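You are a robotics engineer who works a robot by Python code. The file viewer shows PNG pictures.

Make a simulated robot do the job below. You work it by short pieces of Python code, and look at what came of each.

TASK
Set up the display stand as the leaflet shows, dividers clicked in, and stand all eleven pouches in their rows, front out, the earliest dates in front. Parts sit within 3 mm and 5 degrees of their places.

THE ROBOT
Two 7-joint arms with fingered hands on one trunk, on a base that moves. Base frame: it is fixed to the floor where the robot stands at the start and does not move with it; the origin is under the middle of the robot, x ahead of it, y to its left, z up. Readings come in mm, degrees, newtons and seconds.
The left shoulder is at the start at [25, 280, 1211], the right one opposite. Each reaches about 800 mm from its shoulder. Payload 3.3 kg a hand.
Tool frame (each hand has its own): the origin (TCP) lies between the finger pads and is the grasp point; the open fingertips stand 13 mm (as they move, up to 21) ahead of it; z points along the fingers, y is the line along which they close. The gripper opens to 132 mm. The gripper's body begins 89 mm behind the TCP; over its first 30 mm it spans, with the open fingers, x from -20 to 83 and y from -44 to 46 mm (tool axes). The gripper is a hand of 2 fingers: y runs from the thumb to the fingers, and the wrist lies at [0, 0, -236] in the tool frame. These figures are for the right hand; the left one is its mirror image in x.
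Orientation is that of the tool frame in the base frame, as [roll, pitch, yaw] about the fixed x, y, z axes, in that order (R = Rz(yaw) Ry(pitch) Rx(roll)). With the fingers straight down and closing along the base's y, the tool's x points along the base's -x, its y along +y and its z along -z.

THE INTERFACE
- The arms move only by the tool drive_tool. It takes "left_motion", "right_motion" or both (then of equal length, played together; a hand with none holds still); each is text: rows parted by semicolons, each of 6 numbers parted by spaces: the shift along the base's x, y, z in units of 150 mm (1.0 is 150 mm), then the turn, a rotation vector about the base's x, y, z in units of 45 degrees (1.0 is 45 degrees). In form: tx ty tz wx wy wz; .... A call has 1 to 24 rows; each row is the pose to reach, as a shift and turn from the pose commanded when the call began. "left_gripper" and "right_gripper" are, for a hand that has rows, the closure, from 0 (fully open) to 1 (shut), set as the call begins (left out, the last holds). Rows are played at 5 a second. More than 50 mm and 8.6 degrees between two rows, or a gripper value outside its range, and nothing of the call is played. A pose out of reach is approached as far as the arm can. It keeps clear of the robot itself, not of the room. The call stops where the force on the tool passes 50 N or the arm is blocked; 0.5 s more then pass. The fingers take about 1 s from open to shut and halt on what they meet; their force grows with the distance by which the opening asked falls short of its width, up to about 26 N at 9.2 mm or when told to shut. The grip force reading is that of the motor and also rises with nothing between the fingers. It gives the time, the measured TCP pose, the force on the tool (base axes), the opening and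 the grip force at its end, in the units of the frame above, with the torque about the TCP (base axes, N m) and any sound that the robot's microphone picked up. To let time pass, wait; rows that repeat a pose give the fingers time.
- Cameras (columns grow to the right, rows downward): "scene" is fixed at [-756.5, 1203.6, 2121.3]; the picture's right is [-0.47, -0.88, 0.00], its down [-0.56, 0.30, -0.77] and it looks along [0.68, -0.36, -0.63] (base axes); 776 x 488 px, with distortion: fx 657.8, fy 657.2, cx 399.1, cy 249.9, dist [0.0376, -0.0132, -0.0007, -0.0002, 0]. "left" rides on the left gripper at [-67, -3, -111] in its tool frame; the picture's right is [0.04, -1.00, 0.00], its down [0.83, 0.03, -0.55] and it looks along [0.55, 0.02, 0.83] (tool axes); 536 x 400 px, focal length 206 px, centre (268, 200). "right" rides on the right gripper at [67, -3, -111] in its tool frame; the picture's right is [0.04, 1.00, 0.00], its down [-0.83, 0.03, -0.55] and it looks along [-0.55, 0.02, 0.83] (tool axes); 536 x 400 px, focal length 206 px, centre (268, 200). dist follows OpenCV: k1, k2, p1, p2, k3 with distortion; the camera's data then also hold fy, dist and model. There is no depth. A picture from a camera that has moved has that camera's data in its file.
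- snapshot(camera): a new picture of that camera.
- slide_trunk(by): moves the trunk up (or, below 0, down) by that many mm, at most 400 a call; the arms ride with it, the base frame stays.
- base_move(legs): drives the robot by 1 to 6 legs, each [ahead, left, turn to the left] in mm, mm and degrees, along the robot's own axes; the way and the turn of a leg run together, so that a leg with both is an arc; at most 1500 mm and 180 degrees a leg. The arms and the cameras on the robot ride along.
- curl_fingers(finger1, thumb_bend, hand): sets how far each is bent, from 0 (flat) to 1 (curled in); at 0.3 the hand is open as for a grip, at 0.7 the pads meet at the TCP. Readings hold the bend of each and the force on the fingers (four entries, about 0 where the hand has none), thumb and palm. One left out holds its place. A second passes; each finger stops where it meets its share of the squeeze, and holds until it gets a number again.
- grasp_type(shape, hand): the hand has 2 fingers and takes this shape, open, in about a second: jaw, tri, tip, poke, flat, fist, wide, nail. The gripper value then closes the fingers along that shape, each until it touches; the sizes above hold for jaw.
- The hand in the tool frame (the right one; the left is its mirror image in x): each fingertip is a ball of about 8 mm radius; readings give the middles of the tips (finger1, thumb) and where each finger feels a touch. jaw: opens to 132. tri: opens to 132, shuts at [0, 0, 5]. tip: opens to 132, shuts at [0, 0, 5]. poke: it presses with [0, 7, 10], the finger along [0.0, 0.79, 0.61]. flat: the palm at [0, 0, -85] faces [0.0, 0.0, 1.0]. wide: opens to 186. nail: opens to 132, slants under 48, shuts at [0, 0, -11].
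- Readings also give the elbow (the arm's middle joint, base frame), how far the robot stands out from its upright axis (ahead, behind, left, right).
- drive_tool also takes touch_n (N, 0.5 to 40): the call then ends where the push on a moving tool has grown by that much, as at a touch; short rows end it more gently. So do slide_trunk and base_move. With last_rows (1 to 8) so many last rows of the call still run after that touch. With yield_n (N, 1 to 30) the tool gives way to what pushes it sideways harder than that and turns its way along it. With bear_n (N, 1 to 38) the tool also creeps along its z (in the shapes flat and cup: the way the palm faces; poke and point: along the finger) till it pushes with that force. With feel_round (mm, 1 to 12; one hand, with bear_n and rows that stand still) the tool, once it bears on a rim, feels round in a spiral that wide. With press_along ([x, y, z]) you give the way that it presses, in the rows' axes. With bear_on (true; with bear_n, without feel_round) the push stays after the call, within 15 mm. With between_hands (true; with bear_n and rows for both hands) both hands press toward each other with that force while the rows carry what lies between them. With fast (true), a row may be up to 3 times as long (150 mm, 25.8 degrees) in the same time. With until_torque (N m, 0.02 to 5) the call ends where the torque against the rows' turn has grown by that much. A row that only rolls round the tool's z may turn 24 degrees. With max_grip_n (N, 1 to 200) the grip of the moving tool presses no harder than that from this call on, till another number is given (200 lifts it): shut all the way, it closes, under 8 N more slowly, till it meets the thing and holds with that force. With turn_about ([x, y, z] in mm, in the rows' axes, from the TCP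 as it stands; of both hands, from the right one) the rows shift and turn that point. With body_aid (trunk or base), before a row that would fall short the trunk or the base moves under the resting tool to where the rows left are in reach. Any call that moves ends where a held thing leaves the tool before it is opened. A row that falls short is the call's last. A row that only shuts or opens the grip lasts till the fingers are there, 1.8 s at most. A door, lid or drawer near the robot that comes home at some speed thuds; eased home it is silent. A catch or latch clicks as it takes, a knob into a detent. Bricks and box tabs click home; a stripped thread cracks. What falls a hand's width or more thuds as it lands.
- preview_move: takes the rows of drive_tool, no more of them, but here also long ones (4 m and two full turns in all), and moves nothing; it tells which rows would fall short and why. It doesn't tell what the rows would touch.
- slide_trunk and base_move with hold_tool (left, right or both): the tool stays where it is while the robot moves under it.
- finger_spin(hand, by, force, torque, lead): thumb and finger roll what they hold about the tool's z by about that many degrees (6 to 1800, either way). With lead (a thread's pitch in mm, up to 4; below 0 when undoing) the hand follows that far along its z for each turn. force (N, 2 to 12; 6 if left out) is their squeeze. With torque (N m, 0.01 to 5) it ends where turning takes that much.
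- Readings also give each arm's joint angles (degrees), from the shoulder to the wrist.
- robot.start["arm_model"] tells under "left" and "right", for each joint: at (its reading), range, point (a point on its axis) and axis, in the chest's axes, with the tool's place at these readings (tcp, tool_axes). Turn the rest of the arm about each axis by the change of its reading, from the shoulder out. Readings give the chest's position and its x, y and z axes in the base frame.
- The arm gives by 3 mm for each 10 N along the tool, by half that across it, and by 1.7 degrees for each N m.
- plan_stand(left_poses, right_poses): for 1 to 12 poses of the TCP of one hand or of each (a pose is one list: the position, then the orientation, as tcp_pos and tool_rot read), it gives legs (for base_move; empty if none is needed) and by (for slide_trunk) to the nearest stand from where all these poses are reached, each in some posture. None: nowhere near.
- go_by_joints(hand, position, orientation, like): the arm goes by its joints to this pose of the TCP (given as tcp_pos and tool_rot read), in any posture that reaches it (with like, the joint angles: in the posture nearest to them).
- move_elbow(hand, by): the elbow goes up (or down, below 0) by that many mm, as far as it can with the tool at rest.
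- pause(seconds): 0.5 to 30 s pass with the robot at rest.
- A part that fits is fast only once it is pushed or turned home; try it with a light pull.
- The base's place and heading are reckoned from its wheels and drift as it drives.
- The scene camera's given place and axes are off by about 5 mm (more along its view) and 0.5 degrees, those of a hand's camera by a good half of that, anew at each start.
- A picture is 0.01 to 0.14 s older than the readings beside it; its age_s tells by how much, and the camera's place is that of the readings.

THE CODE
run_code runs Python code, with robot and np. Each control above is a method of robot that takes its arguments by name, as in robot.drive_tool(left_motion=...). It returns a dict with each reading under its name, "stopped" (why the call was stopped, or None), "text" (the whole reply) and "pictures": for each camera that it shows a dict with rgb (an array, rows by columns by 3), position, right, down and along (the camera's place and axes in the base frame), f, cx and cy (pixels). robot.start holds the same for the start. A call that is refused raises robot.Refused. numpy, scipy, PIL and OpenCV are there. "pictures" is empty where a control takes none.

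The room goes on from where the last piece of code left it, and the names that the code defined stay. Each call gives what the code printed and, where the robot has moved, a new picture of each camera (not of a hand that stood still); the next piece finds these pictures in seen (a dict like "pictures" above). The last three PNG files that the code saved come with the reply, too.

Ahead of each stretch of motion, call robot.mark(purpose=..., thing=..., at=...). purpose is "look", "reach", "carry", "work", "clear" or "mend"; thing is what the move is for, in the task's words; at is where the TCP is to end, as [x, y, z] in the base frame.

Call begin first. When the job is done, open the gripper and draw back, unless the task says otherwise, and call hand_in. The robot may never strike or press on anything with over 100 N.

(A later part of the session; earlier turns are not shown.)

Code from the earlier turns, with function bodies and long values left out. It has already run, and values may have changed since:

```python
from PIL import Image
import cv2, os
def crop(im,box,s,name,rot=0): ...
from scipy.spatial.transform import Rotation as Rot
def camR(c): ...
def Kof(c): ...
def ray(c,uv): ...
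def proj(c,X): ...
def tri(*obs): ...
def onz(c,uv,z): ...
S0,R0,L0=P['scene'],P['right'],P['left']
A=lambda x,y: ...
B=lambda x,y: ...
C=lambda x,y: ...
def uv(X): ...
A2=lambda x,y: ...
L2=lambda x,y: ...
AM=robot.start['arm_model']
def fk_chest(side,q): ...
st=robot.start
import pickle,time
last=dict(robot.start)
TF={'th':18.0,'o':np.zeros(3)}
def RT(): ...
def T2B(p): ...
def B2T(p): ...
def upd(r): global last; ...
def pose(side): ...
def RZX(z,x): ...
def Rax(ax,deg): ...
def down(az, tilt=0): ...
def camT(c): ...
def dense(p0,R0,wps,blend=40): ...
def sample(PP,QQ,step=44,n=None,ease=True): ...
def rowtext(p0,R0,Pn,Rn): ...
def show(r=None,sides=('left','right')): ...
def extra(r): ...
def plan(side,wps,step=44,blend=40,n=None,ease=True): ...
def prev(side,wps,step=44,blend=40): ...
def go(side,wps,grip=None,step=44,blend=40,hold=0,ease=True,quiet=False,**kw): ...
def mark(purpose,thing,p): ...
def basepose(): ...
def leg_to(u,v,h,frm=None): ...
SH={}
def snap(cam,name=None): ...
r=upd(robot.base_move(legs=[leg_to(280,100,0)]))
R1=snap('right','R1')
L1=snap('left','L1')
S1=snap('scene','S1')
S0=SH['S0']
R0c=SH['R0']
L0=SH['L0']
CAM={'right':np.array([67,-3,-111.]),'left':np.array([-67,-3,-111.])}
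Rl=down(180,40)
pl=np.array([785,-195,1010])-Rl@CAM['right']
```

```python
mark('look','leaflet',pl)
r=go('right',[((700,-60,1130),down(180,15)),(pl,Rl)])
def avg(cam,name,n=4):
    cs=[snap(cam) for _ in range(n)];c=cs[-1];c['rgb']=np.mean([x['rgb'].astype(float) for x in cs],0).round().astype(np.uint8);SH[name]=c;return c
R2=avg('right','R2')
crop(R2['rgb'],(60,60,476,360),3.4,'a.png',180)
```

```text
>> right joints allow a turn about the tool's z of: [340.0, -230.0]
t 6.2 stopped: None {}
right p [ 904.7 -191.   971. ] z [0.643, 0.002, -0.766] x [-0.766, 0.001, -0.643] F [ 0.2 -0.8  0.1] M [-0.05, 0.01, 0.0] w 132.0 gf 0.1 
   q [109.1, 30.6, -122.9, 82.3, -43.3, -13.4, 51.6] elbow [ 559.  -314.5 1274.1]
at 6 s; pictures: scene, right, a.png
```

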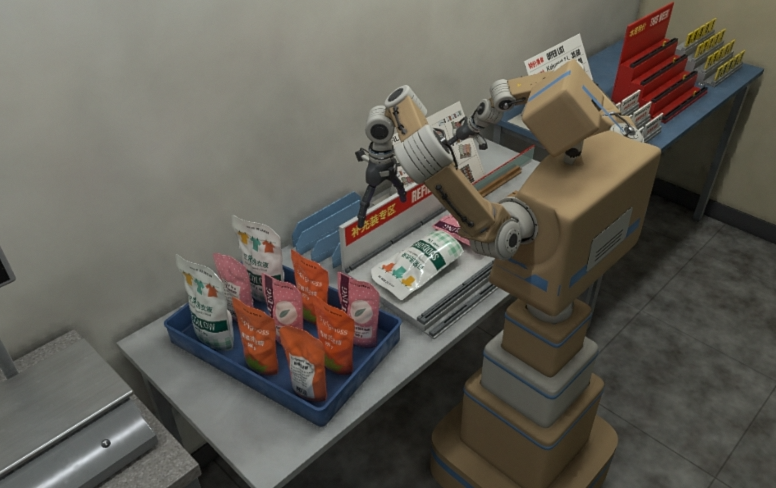

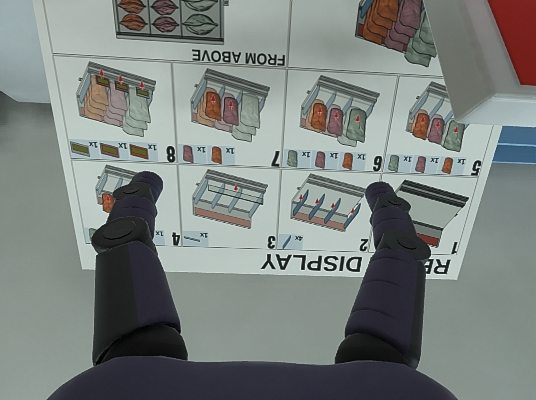

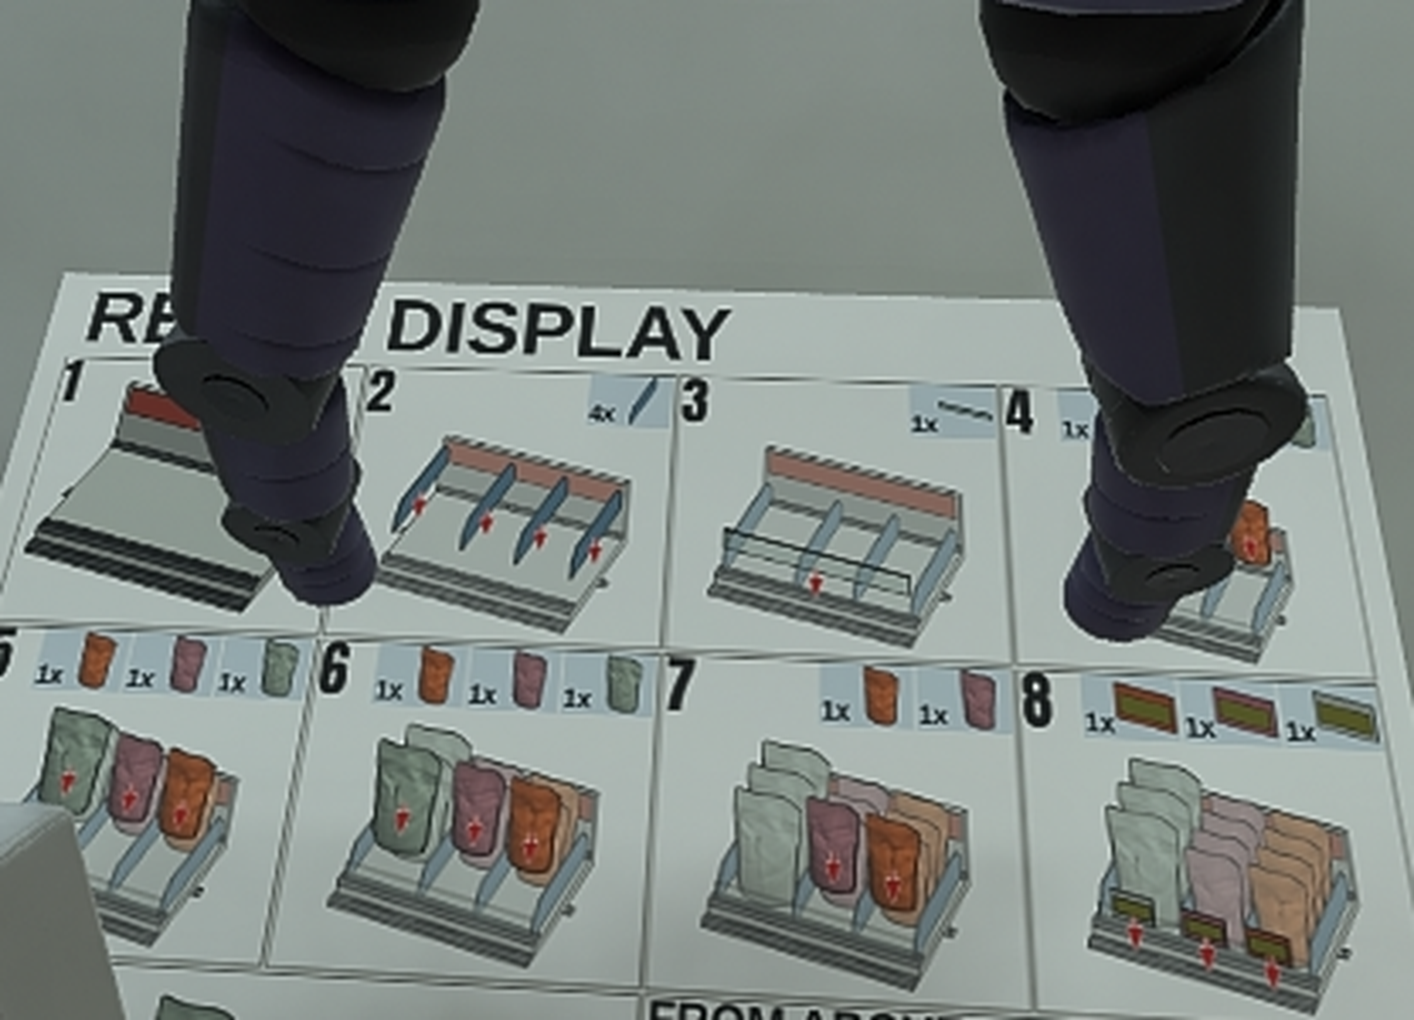

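```python
r=robot.snapshot(camera='right');print(r['text']);print(r.keys())
src=np.float32([[456,279],[82,269],[53,53],[286,68]])
crop(R2['rgb'],(30,0,536,170),2.8,'a.png',180)
crop(R2['rgb'],(90,0,300,75),6.5,'b.png',180)
crop(R2['rgb'],(60,55,290,170),6,'c.png',180)
```

```text
taken
dict_keys(['stopped', 'text', 'taken', 'pictures'])
at 6 s; pictures: a.png, b.png, c.png
```

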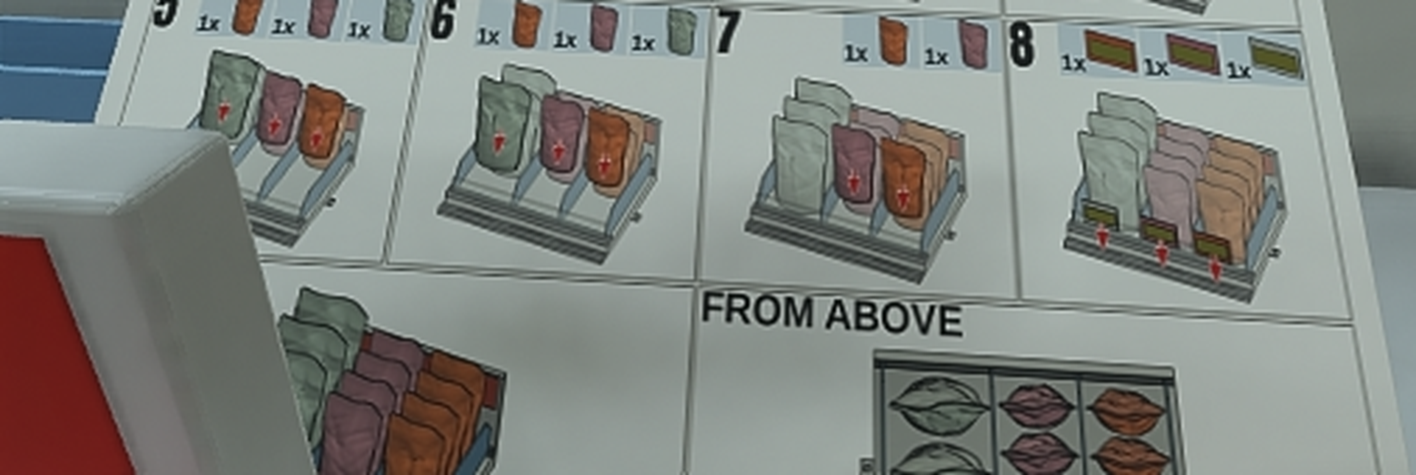

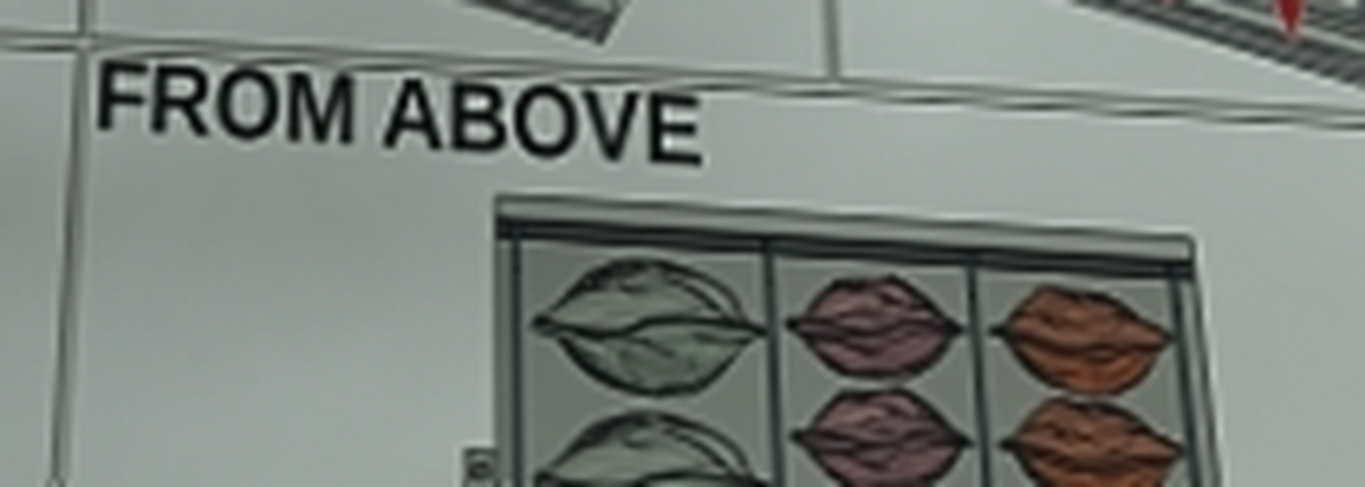

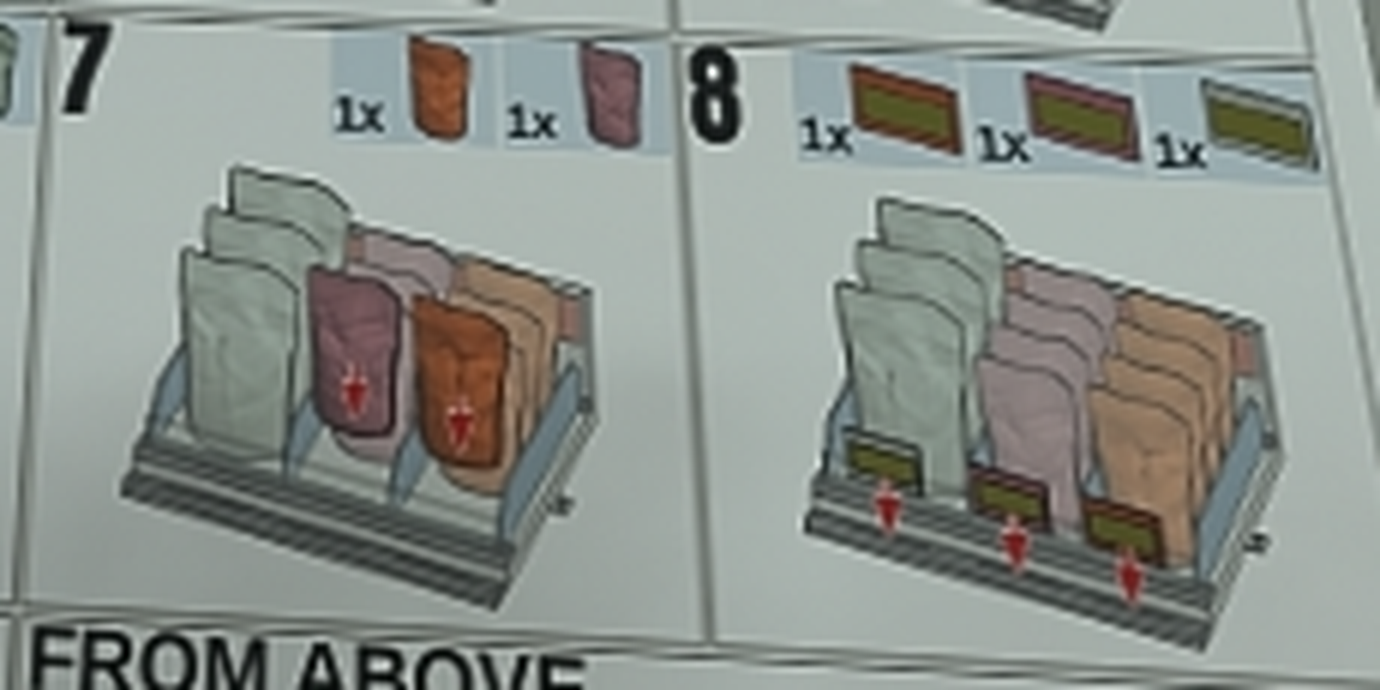

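```python
from PIL import ImageDraw
def planeview(c,o,ex,ey,xr,yr,s,name=None,grid=50,interp=cv2.INTER_CUBIC,marks=()):
    # picture right = ex from xr[0] to xr[1]; picture down = ey from yr[0] to yr[1]
    W=int(abs(xr[1]-xr[0])*s);H=int(abs(yr[1]-yr[0])*s)
    xs=xr[0]+np.sign(xr[1]-xr[0])*(np.arange(W)+.5)/s;ys=yr[0]+np.sign(yr[1]-yr[0])*(np.arange(H)+.5)/s
    X=np.array(o,float)+xs[None,:,None]*np.array(ex,float)+ys[:,None,None]*np.array(ey,float)
    q=proj(c,X.reshape(-1,3));q[((X.reshape(-1,3)-c['position'])@c['along'])<1]=-99
    q=q.reshape(H,W,2).astype(np.float32)-PIX
    im=cv2.remap(c['rgb'],q[...,0],q[...,1],interp)
    I=Image.fromarray(im);D=ImageDraw.Draw(I,'RGBA')
    if grid:
        for x in np.arange(np.ceil(min(xr)/grid)*grid,max(xr),grid):
            px=abs(x-xr[0])*s;D.line([(px,0),(px,H)],fill=(0,255,255,60));D.text((px+2,2),'%g'%x,fill=(255,255,0,255))
        for y in np.arange(np.ceil(min(yr)/grid)*grid,max(yr),grid):
            py=abs(y-yr[0])*s;D.line([(0,py),(W,py)],fill=(0,255,255,60));D.text((2,py+2),'%g'%y,fill=(255,255,0,255))
    for x,y in marks:
        px=(x-xr[0])*np.sign(xr[1]-xr[0])*s;py=(y-yr[0])*np.sign(yr[1]-yr[0])*s;D.ellipse([px-3,py-3,px+3,py+3],outline=(255,0,0,255))
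    if name: I.save(name)
    return I
PIX=0.0
def top(c,z,vr,ur,s,name=None,grid=50,**k): return planeview(c,(0,0,z),(0,1,0),(1,0,0),vr,ur,s,name,grid,**k)
def stack(ims,name,horiz=False):
    W=sum(i.width for i in ims) if horiz else max(i.width for i in ims);H=max(i.height for i in ims) if horiz else sum(i.height for i in ims)
    O=Image.new('RGB',(W,H));o=0
    for i in ims:
        O.paste(i,(o,0) if horiz else (0,o));o+=i.width if horiz else i.height
    O.save(name);return O
print(R2['position'],R2['tool'][0]+R2['tool'][1]@CAM['right'])
top(R1,780,(450,-450),(900,420),1.6,'a.png')
top(L1,780,(650,-100),(800,420),1.9,'b.png')
top(S1,780,(650,-200),(1100,420),1.6,'c.png')
```

```text
[ 780.7 -195.4 1012.2] [ 782.1 -194.2 1013. ]
at 6 s; pictures: a.png, b.png, c.png
```

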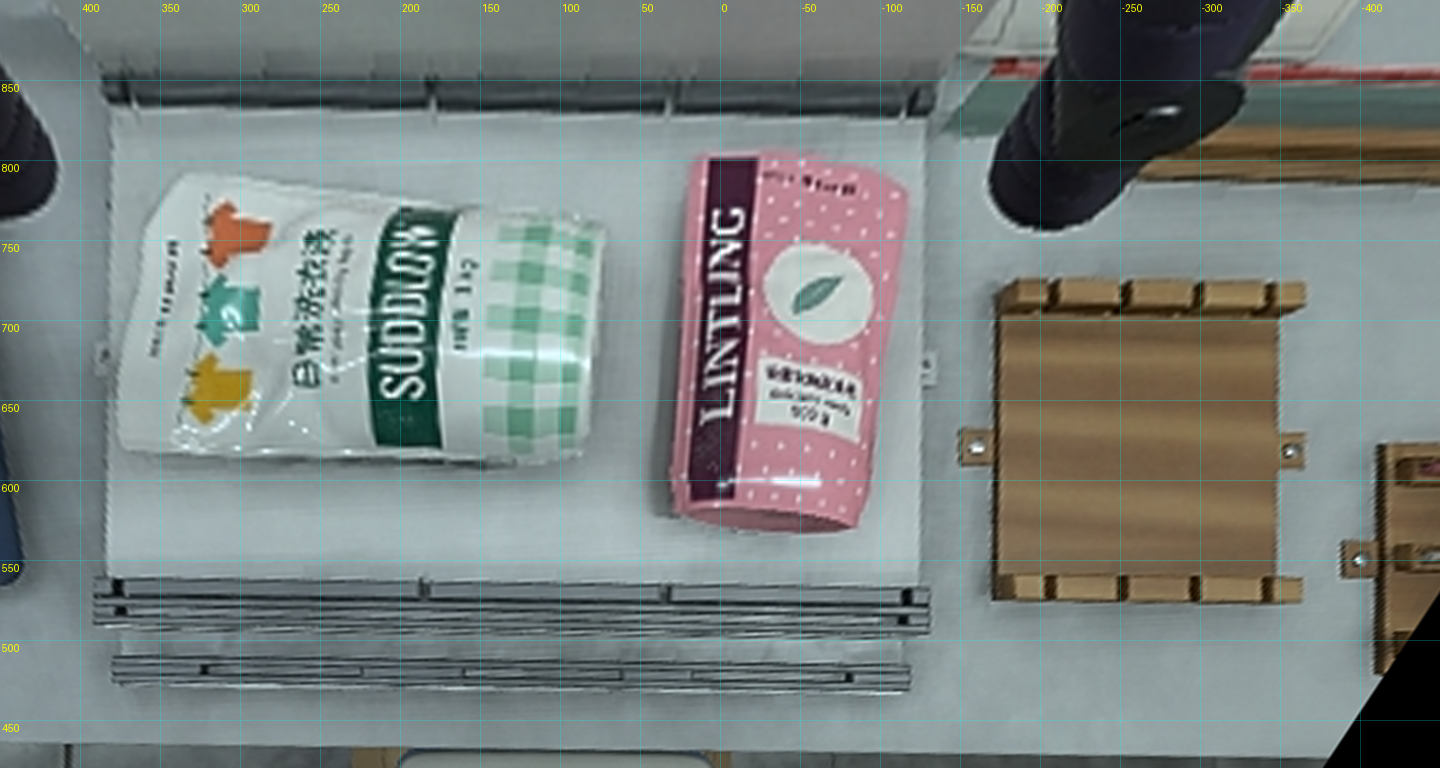

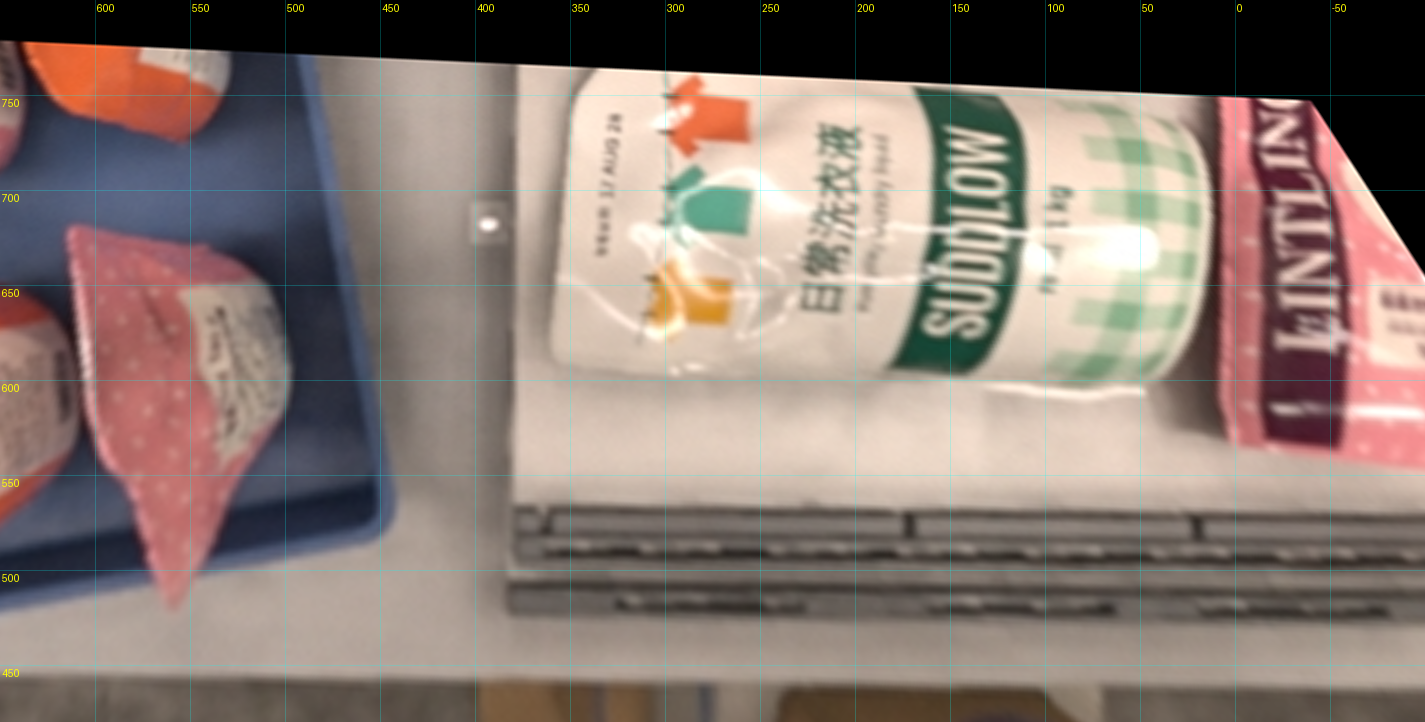

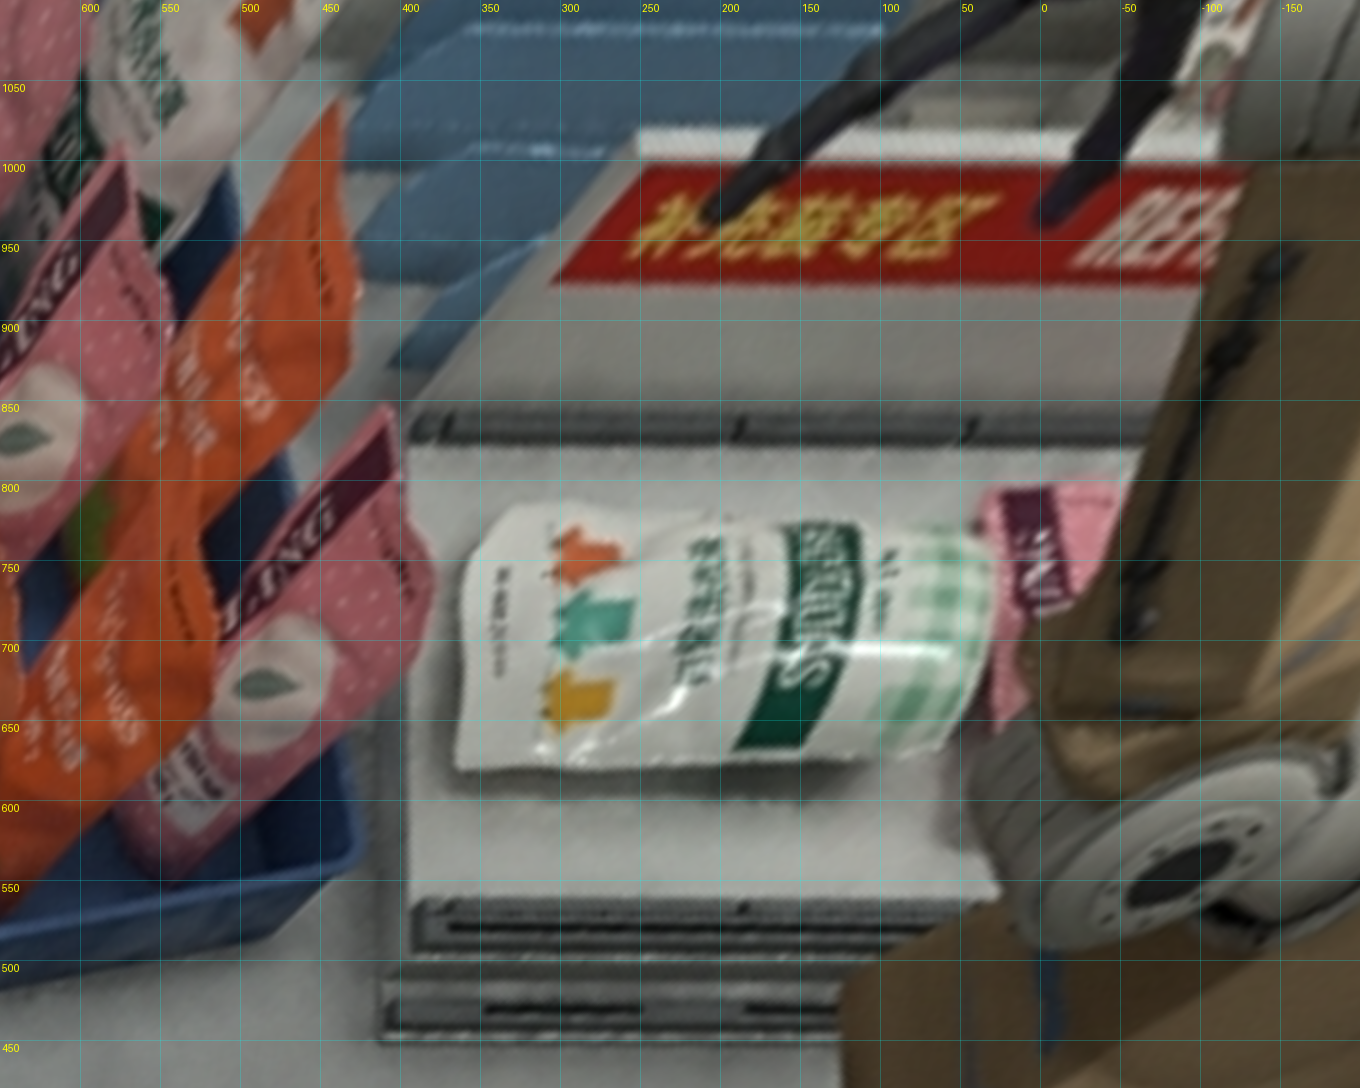

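```python
def tri3(*obs):
    # obs: (camera, 3D point on its ray)
    A=np.zeros((3,3));b=np.zeros(3);ds=[]
    for c,X in obs:
        d=np.array(X,float)-c['position'];d/=np.linalg.norm(d);ds.append(d);M=np.eye(3)-np.outer(d,d);A+=M;b+=M@c['position']
    X=np.linalg.solve(A,b);return X,np.round([np.linalg.norm(np.cross(X-o[0]['position'],d)) for o,d in zip(obs,ds)],1)
r1=lambda x,y:(900-y/1.6,450-x/1.6,780);l1=lambda x,y:(800-y/1.9,650-x/1.9,780)
for n,a,b in [('W top corner',(118,445),(553,358)),('W teal shirt',(228,312),(708,208)),('W yellow',(222,388),(685,298)),('W S',(402,385),(955,320)),('W W',(422,235),(975,140)),('W date',(163,298),(608,185)),('W 1kg',(466,275),(1058,205)),('W bot near',(583,455),(1150,380)),
   ('P bot L',(675,513),(1230,442)),('P L',(718,415),(1298,340)),('slot2',(424,587),(909,525)),('slot3',(665,593),(1197,527)),('screwL',(102,357),(488,224)),('tagrail L',(113,684),(508,612)),('tagslot1 R',(363,670),(805,606)),('tagslot2 R',(622,675),(1115,610))]:
    print(n,*tri3((R1,r1(*a)),(L1,l1(*b))))
# tool pose from a picture's camera data
HE={}
for s in('left','right'):
    c=robot.start['pictures'][s];Rt=Rot.from_euler('xyz',robot.start[s+'_tool_rot'],degrees=True).as_matrix()
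    HE[s]=(Rt.T@(c['position']-np.array(robot.start[s+'_tcp_pos'])),Rt.T@camR(c).T);print(HE[s][0],np.round(HE[s][1].T,4).tolist())
def toolfrom(c):
    t,Rc=HE[c['cam']];R=camR(c).T@Rc.T;return c['position']-R@t,R
print(toolfrom(R2)[0],toolfrom(snap('right'))[0],toolfrom(R1)[0],R1['tool'][0])
crop(L1['rgb'],(0,0,300,200),4.5,'a.png',180)
crop(R1['rgb'],(380,70,536,340),4.5,'b.png',180)
```

```text
W top corner [615.2 363.1 807.2] [0.2 0.2]
W teal shirt [688.5 291.7 823.4] [0.9 0.9]
W yellow [646.2 299.2 814.4] [0.8 0.8]
W S [637.7 188.4 850.5] [0.3 0.3]
W W [719.4 178.  848.4] [0. 0.]
W date [701.5 335.9 808.6] [0.4 0.4]
W 1kg [689.4 153.  866.9] [0.1 0.1]
W bot near [605.9  88.3 833.3] [2.7 2.7]
P bot L [574.5  34.3 815.8] [0.8 0.8]
P L [626.7  13.1 829.4] [0.3 0.3]
slot2 [531.  182.8 801.8] [0.7 0.7]
slot3 [528.6  37.7 800.8] [0.5 0.5]
screwL [681.7 392.4 767.4] [0.6 0.6]
tagrail L [473.3 382.4 772. ] [1.5 1.5]
tagslot1 R [480.4 224.3 776.2] [0.9 0.9]
tagslot2 R [477.9  61.  777.1] [0.1 0.1]
[ -67.4   -4.  -110.7] [[0.041, -0.9991, 0.0009], [0.833, 0.0337, -0.5521], [0.5516, 0.0235, 0.8338]]
[  67.1   -3.  -110.6] [[0.0401, 0.9992, 0.0006], [-0.8326, 0.0337, -0.553], [-0.5524, 0.0217, 0.8332]]
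[ 903.3 -192.4  970.8] [ 903.3 -192.4  970.8] [ 564.8  126.4 1186.7] [ 565.9  126.3 1185.9]
at 6 s; pictures: a.png, b.png
```

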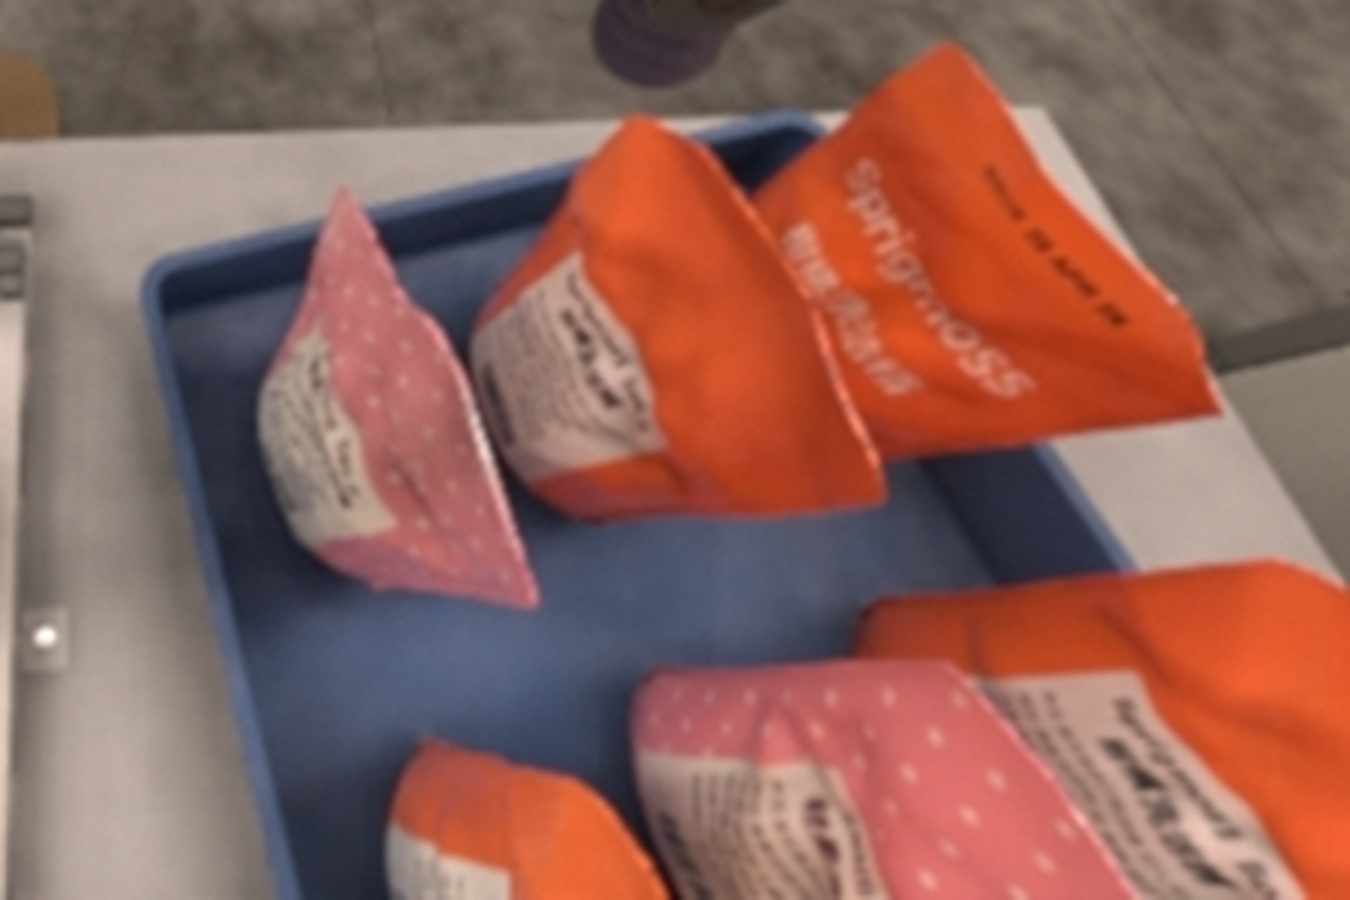

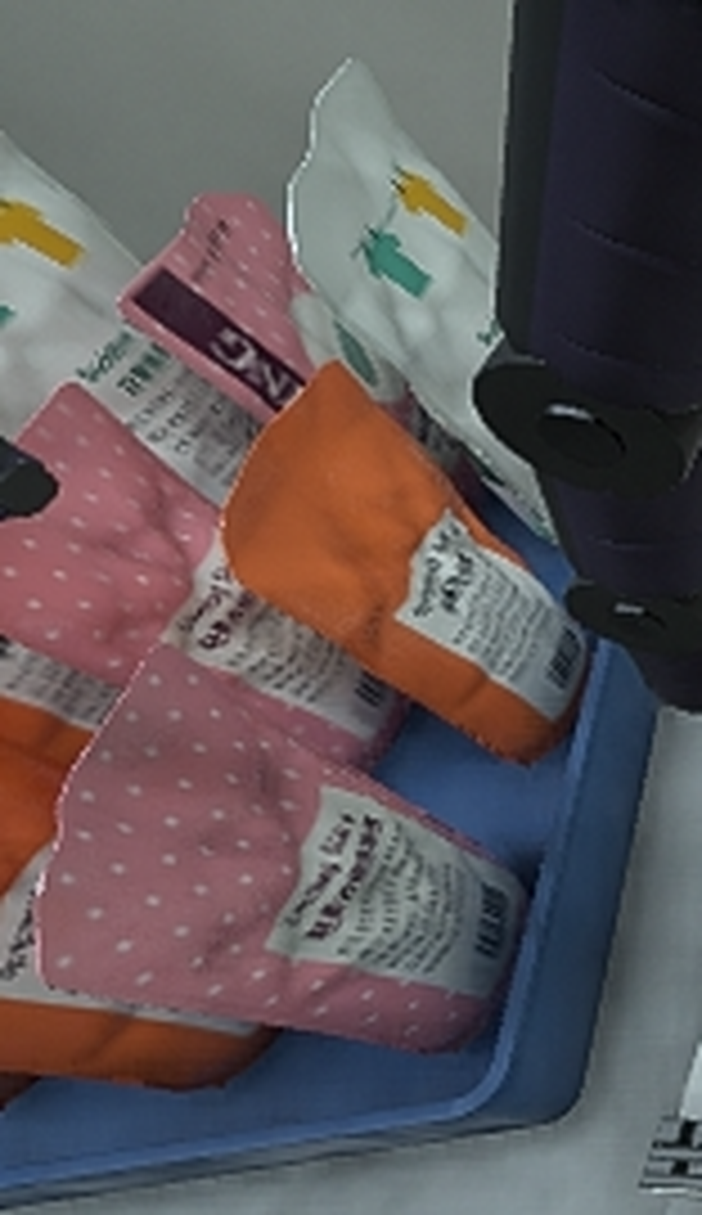

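```python
def camtool(c):
    t,Rc=HE[c['cam']];d=dict(c);d['position']=t;d['right'],d['down'],d['along']=Rc.T;return d
ct=camtool(R2)
print(proj(ct,last['right_fingertips']),last['right_fingertips'])
i1=planeview(ct,(0,0,0),(0,1,0),(0,0,1),(-110,110),(-110,30),5,grid=10)
i2=planeview(ct,(9,0,0),(0,1,0),(0,0,1),(-110,110),(-110,30),5,grid=10)
i1.save('a.png');i2.save('b.png')
crop(S1['rgb'],(340,110,430,240),8,'c.png')
```

```text
[[380.4 191.9]
 [153.  182.8]] [[-0.4, 73.5, 5.3], [0.4, -73.9, 5.4]]
at 6 s; pictures: a.png, b.png, c.png
```

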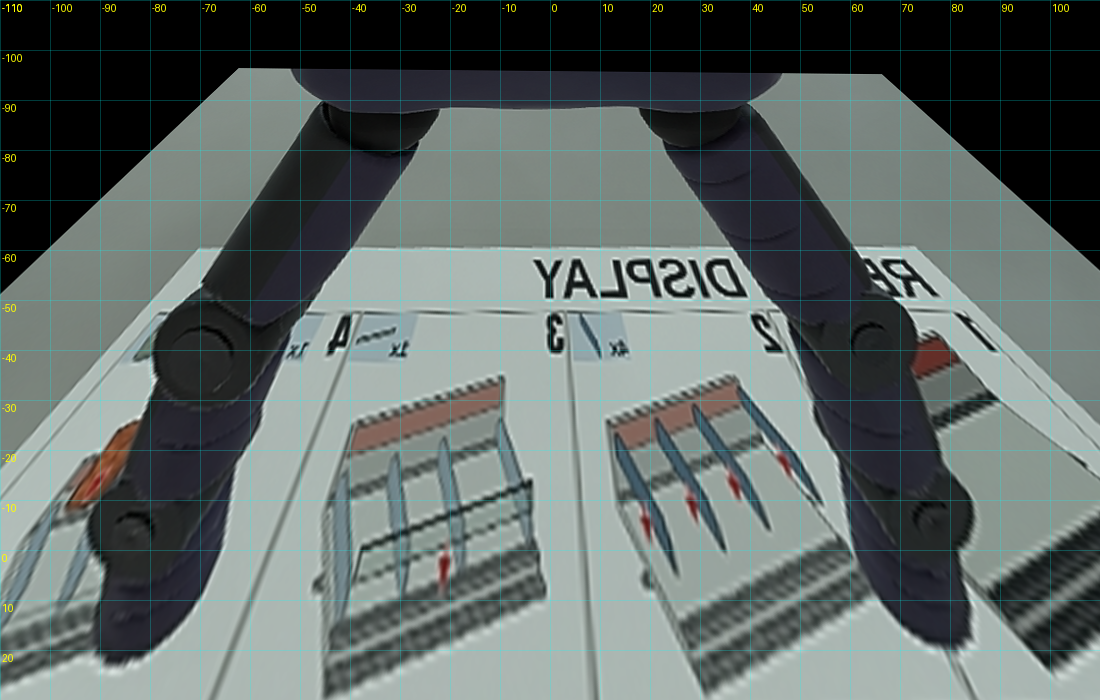

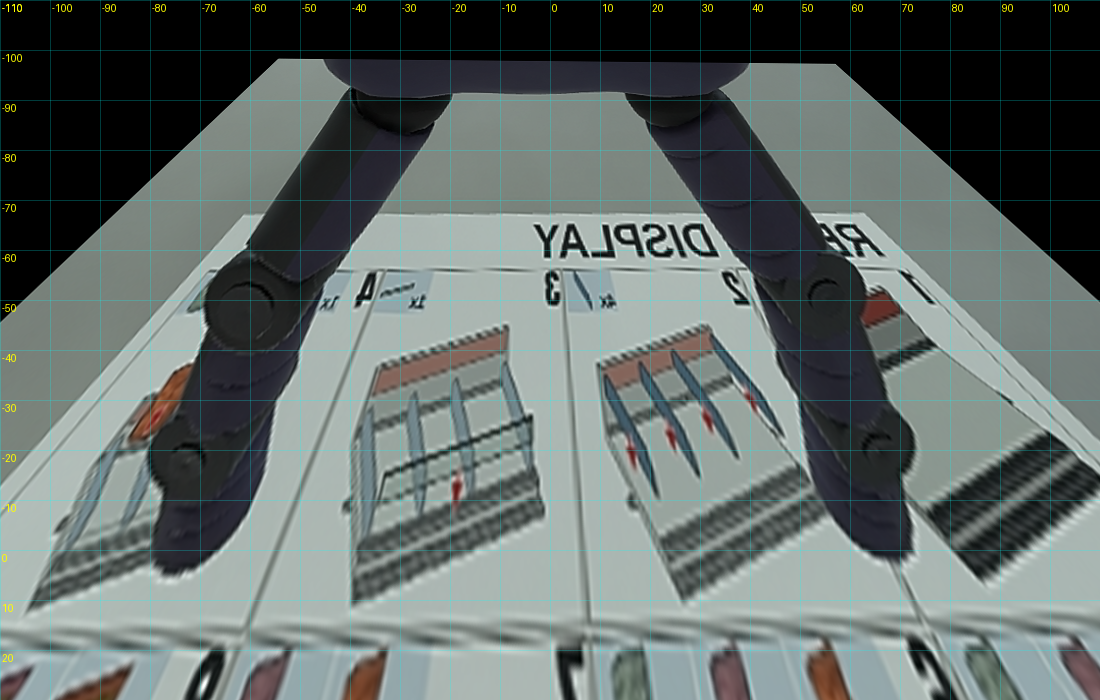

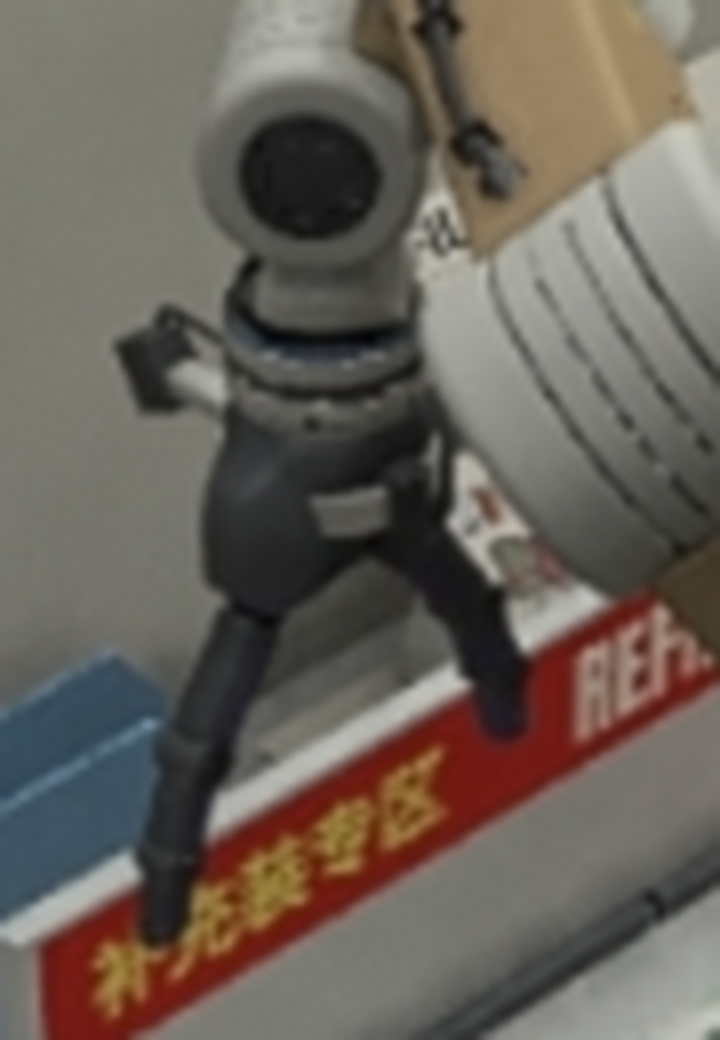

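```python
from scipy.optimize import least_squares
def _prep(side):
    m=AM[side];a=np.array(m['axis'],float);a/=np.linalg.norm(a,axis=1)[:,None]
    Ks=np.array([[[0,-x[2],x[1]],[x[2],0,-x[0]],[-x[1],x[0],0]] for x in a])
    return a,np.array(m['point'],float),Ks,np.array(m['at']),np.array(m['range']),np.array(m['tcp']),np.array(m['tool_axes']).T
PRE={s:_prep(s) for s in('left','right')}
def fkj(side,q):
    a,pt,Ks,at,rg,tcp,ta=PRE[side];Rm=np.eye(3);t=np.zeros(3);pts=np.zeros((7,3));ax=np.zeros((7,3))
    for i in range(7):
        pts[i]=Rm@pt[i]+t;ax[i]=Rm@a[i];d=np.radians(q[i]-at[i]);Ri=np.eye(3)+np.sin(d)*Ks[i]+(1-np.cos(d))*Ks[i]@Ks[i]
        t=Rm@(pt[i]-Ri@pt[i])+t;Rm=Rm@Ri
    return Rm@tcp+t,Rm@ta,pts,ax
def chestT(b,z):
    Rz=Rax([0,0,1],b[2]);return np.array([b[0],b[1],0])+Rz@np.array([11,0,z]),Rz@Rax([0,1,0],1.4)
def ik(side,p,R,q0,it=60):
    rg=PRE[side][4];q=np.array(q0,float)
    for k in range(it):
        pp,RR,pts,ax=fkj(side,q);e=np.r_[(p-pp)/250,Rot.from_matrix(R@RR.T).as_rotvec()]
        if np.linalg.norm(e)<1e-3: return q,pts
        J=np.r_[np.cross(ax,pp-pts).T/250,ax.T]
        dq=J.T@np.linalg.solve(J@J.T+.003*np.eye(6),e)
        lim=((q<=rg[:,0]+1)&(dq<0))|((q>=rg[:,1]-1)&(dq>0))
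        if lim.any(): J[:,lim]=0;dq=J.T@np.linalg.solve(J@J.T+.003*np.eye(6),e)
        dq*=min(1,.5/np.abs(dq).max());q=np.clip(q+np.degrees(dq),rg[:,0]+1,rg[:,1]-1)
    return None,None
rng=np.random.default_rng(0)
def sols(side,b,z,p,R,n=14):
    c,Rc=chestT(b,z);rg=PRE[side][4];out=[]
    for k in range(n):
        q,pts=ik(side,Rc.T@(np.array(p,float)-c),Rc.T@R,rg[:,0]+rng.uniform(.15,.85,7)*(rg[:,1]-rg[:,0]))
        if q is not None: out.append((np.min(np.minimum(q-rg[:,0],rg[:,1]-q)),q,Rc@pts[3]+c))
    out.sort(key=lambda x:-x[0]);return out
tests={'div far':((1050,260,870),down(270)),'div far up':((1050,260,1100),down(270)),'div near':((900,260,870),down(270)),'slot1':((680,372,885),down(0)),'slot4':((680,-108,885),down(0)),
'W1':((892,841,1015),down(10)),'W1up':((892,841,1150),down(10)),'O2':((562,767,960),down(10)),'O2r':((562,767,960),down(190)),'lane3':((790,-37,980),down(90)),'lane3r':((790,-37,980),down(270)),'lane1f':((580,277,1040),down(90)),'park':((560,905,980),down(270,40)),'park2':((730,925,925),down(270,40)),'pink':((745,-45,815),down(180,12)),'white':((690,290,810),down(270))}
t0=time.time()
for b,z in [((280,290,-70),1260)]:
    print(b,z,chestT(b,z)[0]+chestT(b,z)[1]@np.array([16.8,278,0]))
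    for k,(p,R) in tests.items():
        s=sols('left',b,z,p,R);print(k,len(s),(round(s[0][0]),s[0][1].round(0),s[0][2].round(0)) if s else '')
print(time.time()-t0)
crop(S1['rgb'],(0,280,330,488),4,'a.png');crop(SH['S0']['rgb'],(480,170,680,370),5,'b.png')
```

```text
(280, 290, -70) 1260 [ 550.7  359.  1259.6]
div far 6 (26, array([  37.,   53.,   45.,   28.,  -54.,  -87., -121.]), array([ 818.,  338., 1143.]))
div far up 7 (22, array([136.,  49., 121.,  40.,  62.,  68.,  60.]), array([ 818.,  316., 1372.]))
code13:25: RuntimeWarning: divide by zero encountered in scalar divide
  dq*=min(1,.5/np.abs(dq).max());q=np.clip(q+np.degrees(dq),rg[:,0]+1,rg[:,1]-1)
div near 12 (18, array([-46., 129., -28., 103.,  -7.,  13.,  13.]), array([ 820.,  303., 1360.]))
slot1 0 
slot4 5 (19, array([  93.,    9., -124.,   47.,  -65.,   24.,  113.]), array([ 669.,   92., 1252.]))
W1 0 
W1up 0 
O2 3 (2, array([ 80., 126., 107.,  86.,  82.,   7.,  48.]), array([ 691.,  614., 1290.]))
O2r 4 (11, array([  64.,  132.,  136.,   91.,   64.,   17., -139.]), array([ 677.,  612., 1337.]))
lane3 2 (9, array([ 111.,   30., -130.,   68.,  -68.,   26., -163.]), array([ 758.,  165., 1332.]))
lane3r 5 (9, array([ 107.,   32., -122.,   65.,  -75.,   22.,   13.]), array([ 762.,  165., 1320.]))
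lane1f 0 
park 10 (29, array([ 95., 118.,  95.,  95.,  55., -32., -44.]), array([ 726.,  593., 1250.]))
park2 11 (23, array([-40.,  11., 124.,  75., -12., -75., 142.]), array([ 559.,  571., 1059.]))
pink 11 (16, array([ 31.,   8., -19.,  73.,  27., -99., 146.]), array([ 637.,  212., 1023.]))
white 9 (9, array([ 24.,  80., -68., 135., -61., -37.,  23.]), array([ 830.,  419., 1196.]))
9.250230312347412
at 6 s; pictures: a.png, b.png
```

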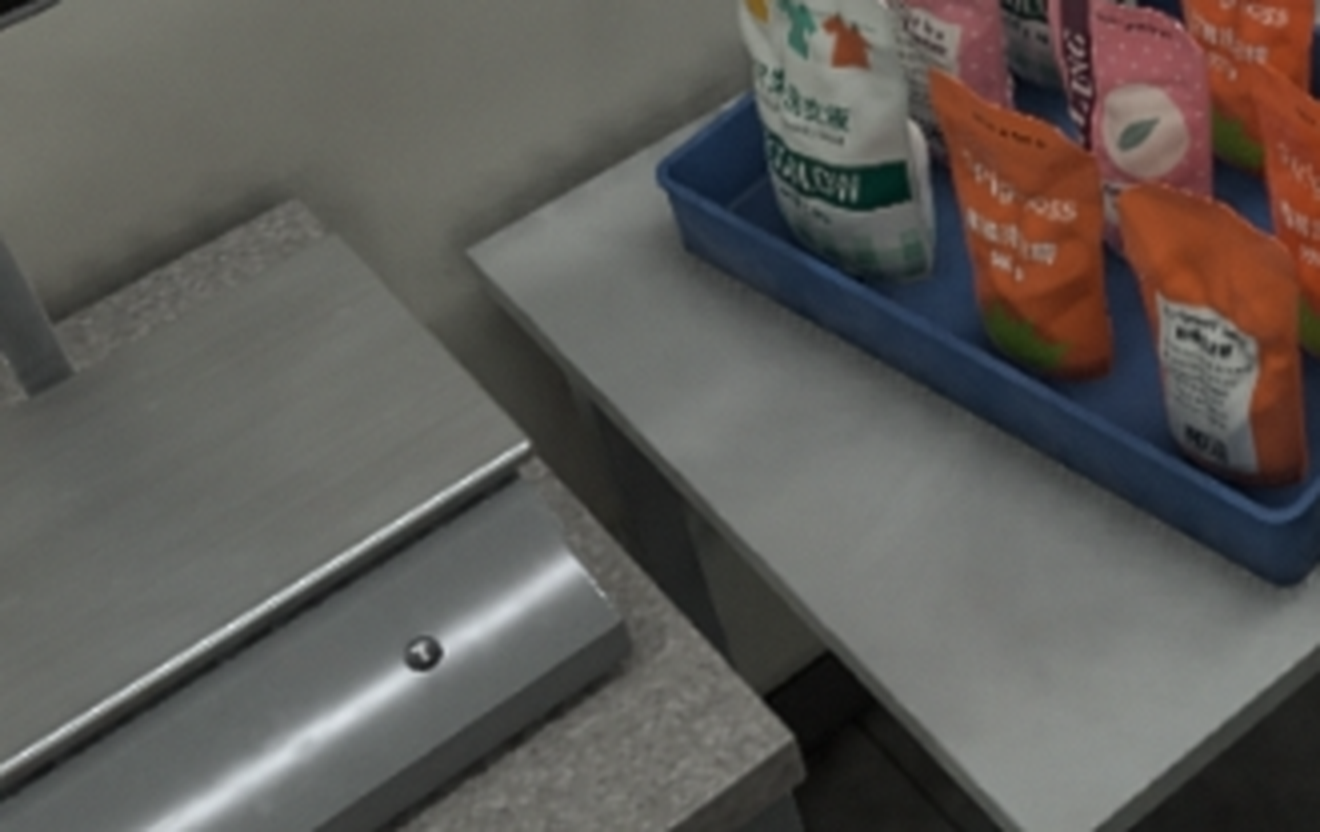

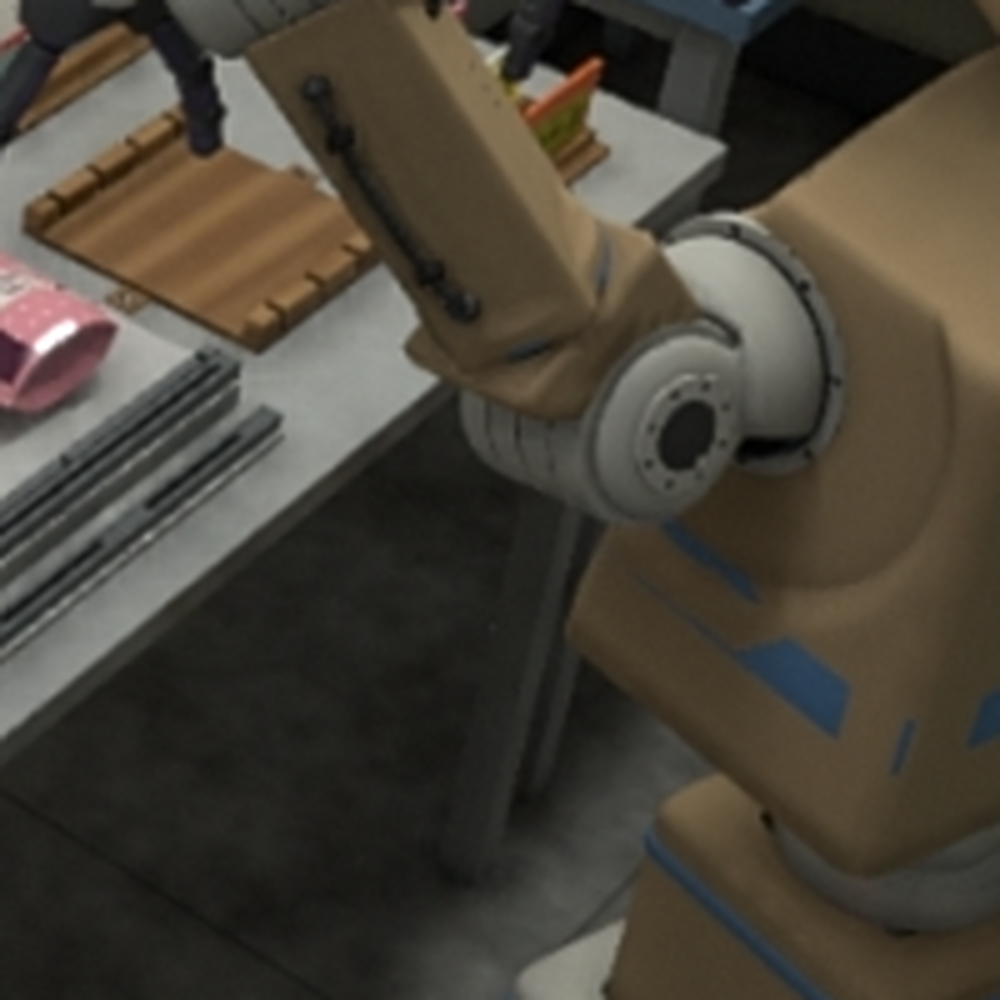

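```python
def fresh(side):
    # settled pose from the camera's data; no time passes
    c=snap(side);p,R=toolfrom(c);return p,R
mark('reach','pink pouch lying on the stand',(740,-40,930))
tg=np.array([815,-150,1015.])
r=go('right',[(tg,down(180,18))])
R3=avg('right','R3');print(toolfrom(R3)[0]-tg)
crop(R3['rgb'],(0,0,536,400),2.6,'a.png',180)
tg=np.array([738,-38,930.])
r=go('right',[((760,-70,990),down(176,12)),(tg,down(174,10))])
R4=avg('right','R4');print(toolfrom(R4)[0]-tg)
crop(R4['rgb'],(0,0,536,400),2.6,'b.png',180)
```

```text
>> right joints allow a turn about the tool's z of: [120.0, -240.0]
t 7.4 stopped: None {}
right p [ 813.4 -149.7 1014. ] z [0.311, -0.001, -0.951] x [-0.951, -0.002, -0.311] F [0.4 0.5 1.1] M [-0.02, -0.0, -0.03] w 132.0 gf 0.1 
   q [118.5, 23.3, -116.4, 81.9, -68.4, 11.3, 58.4] elbow [ 557.  -273.5 1326.4]
[-1.2  0.5 -1.3]
  >> right joints allow a turn about the tool's z of: [90.0, -270.0]
t 9.7 stopped: None {}
right p [738.8 -41.9 927.9] z [0.17, -0.023, -0.985] x [-0.98, 0.105, -0.172] F [0.1 0.1 0.1] M [0.01, 0.03, 0.0] w 132.0 gf 0.0 
   q [107.8, 9.2, -112.0, 86.8, -70.5, 7.3, 83.1] elbow [ 586.3 -205.  1280.5]
[ 1.  -2.7 -0.5]
at 10 s; pictures: scene, right, a.png, b.png
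```

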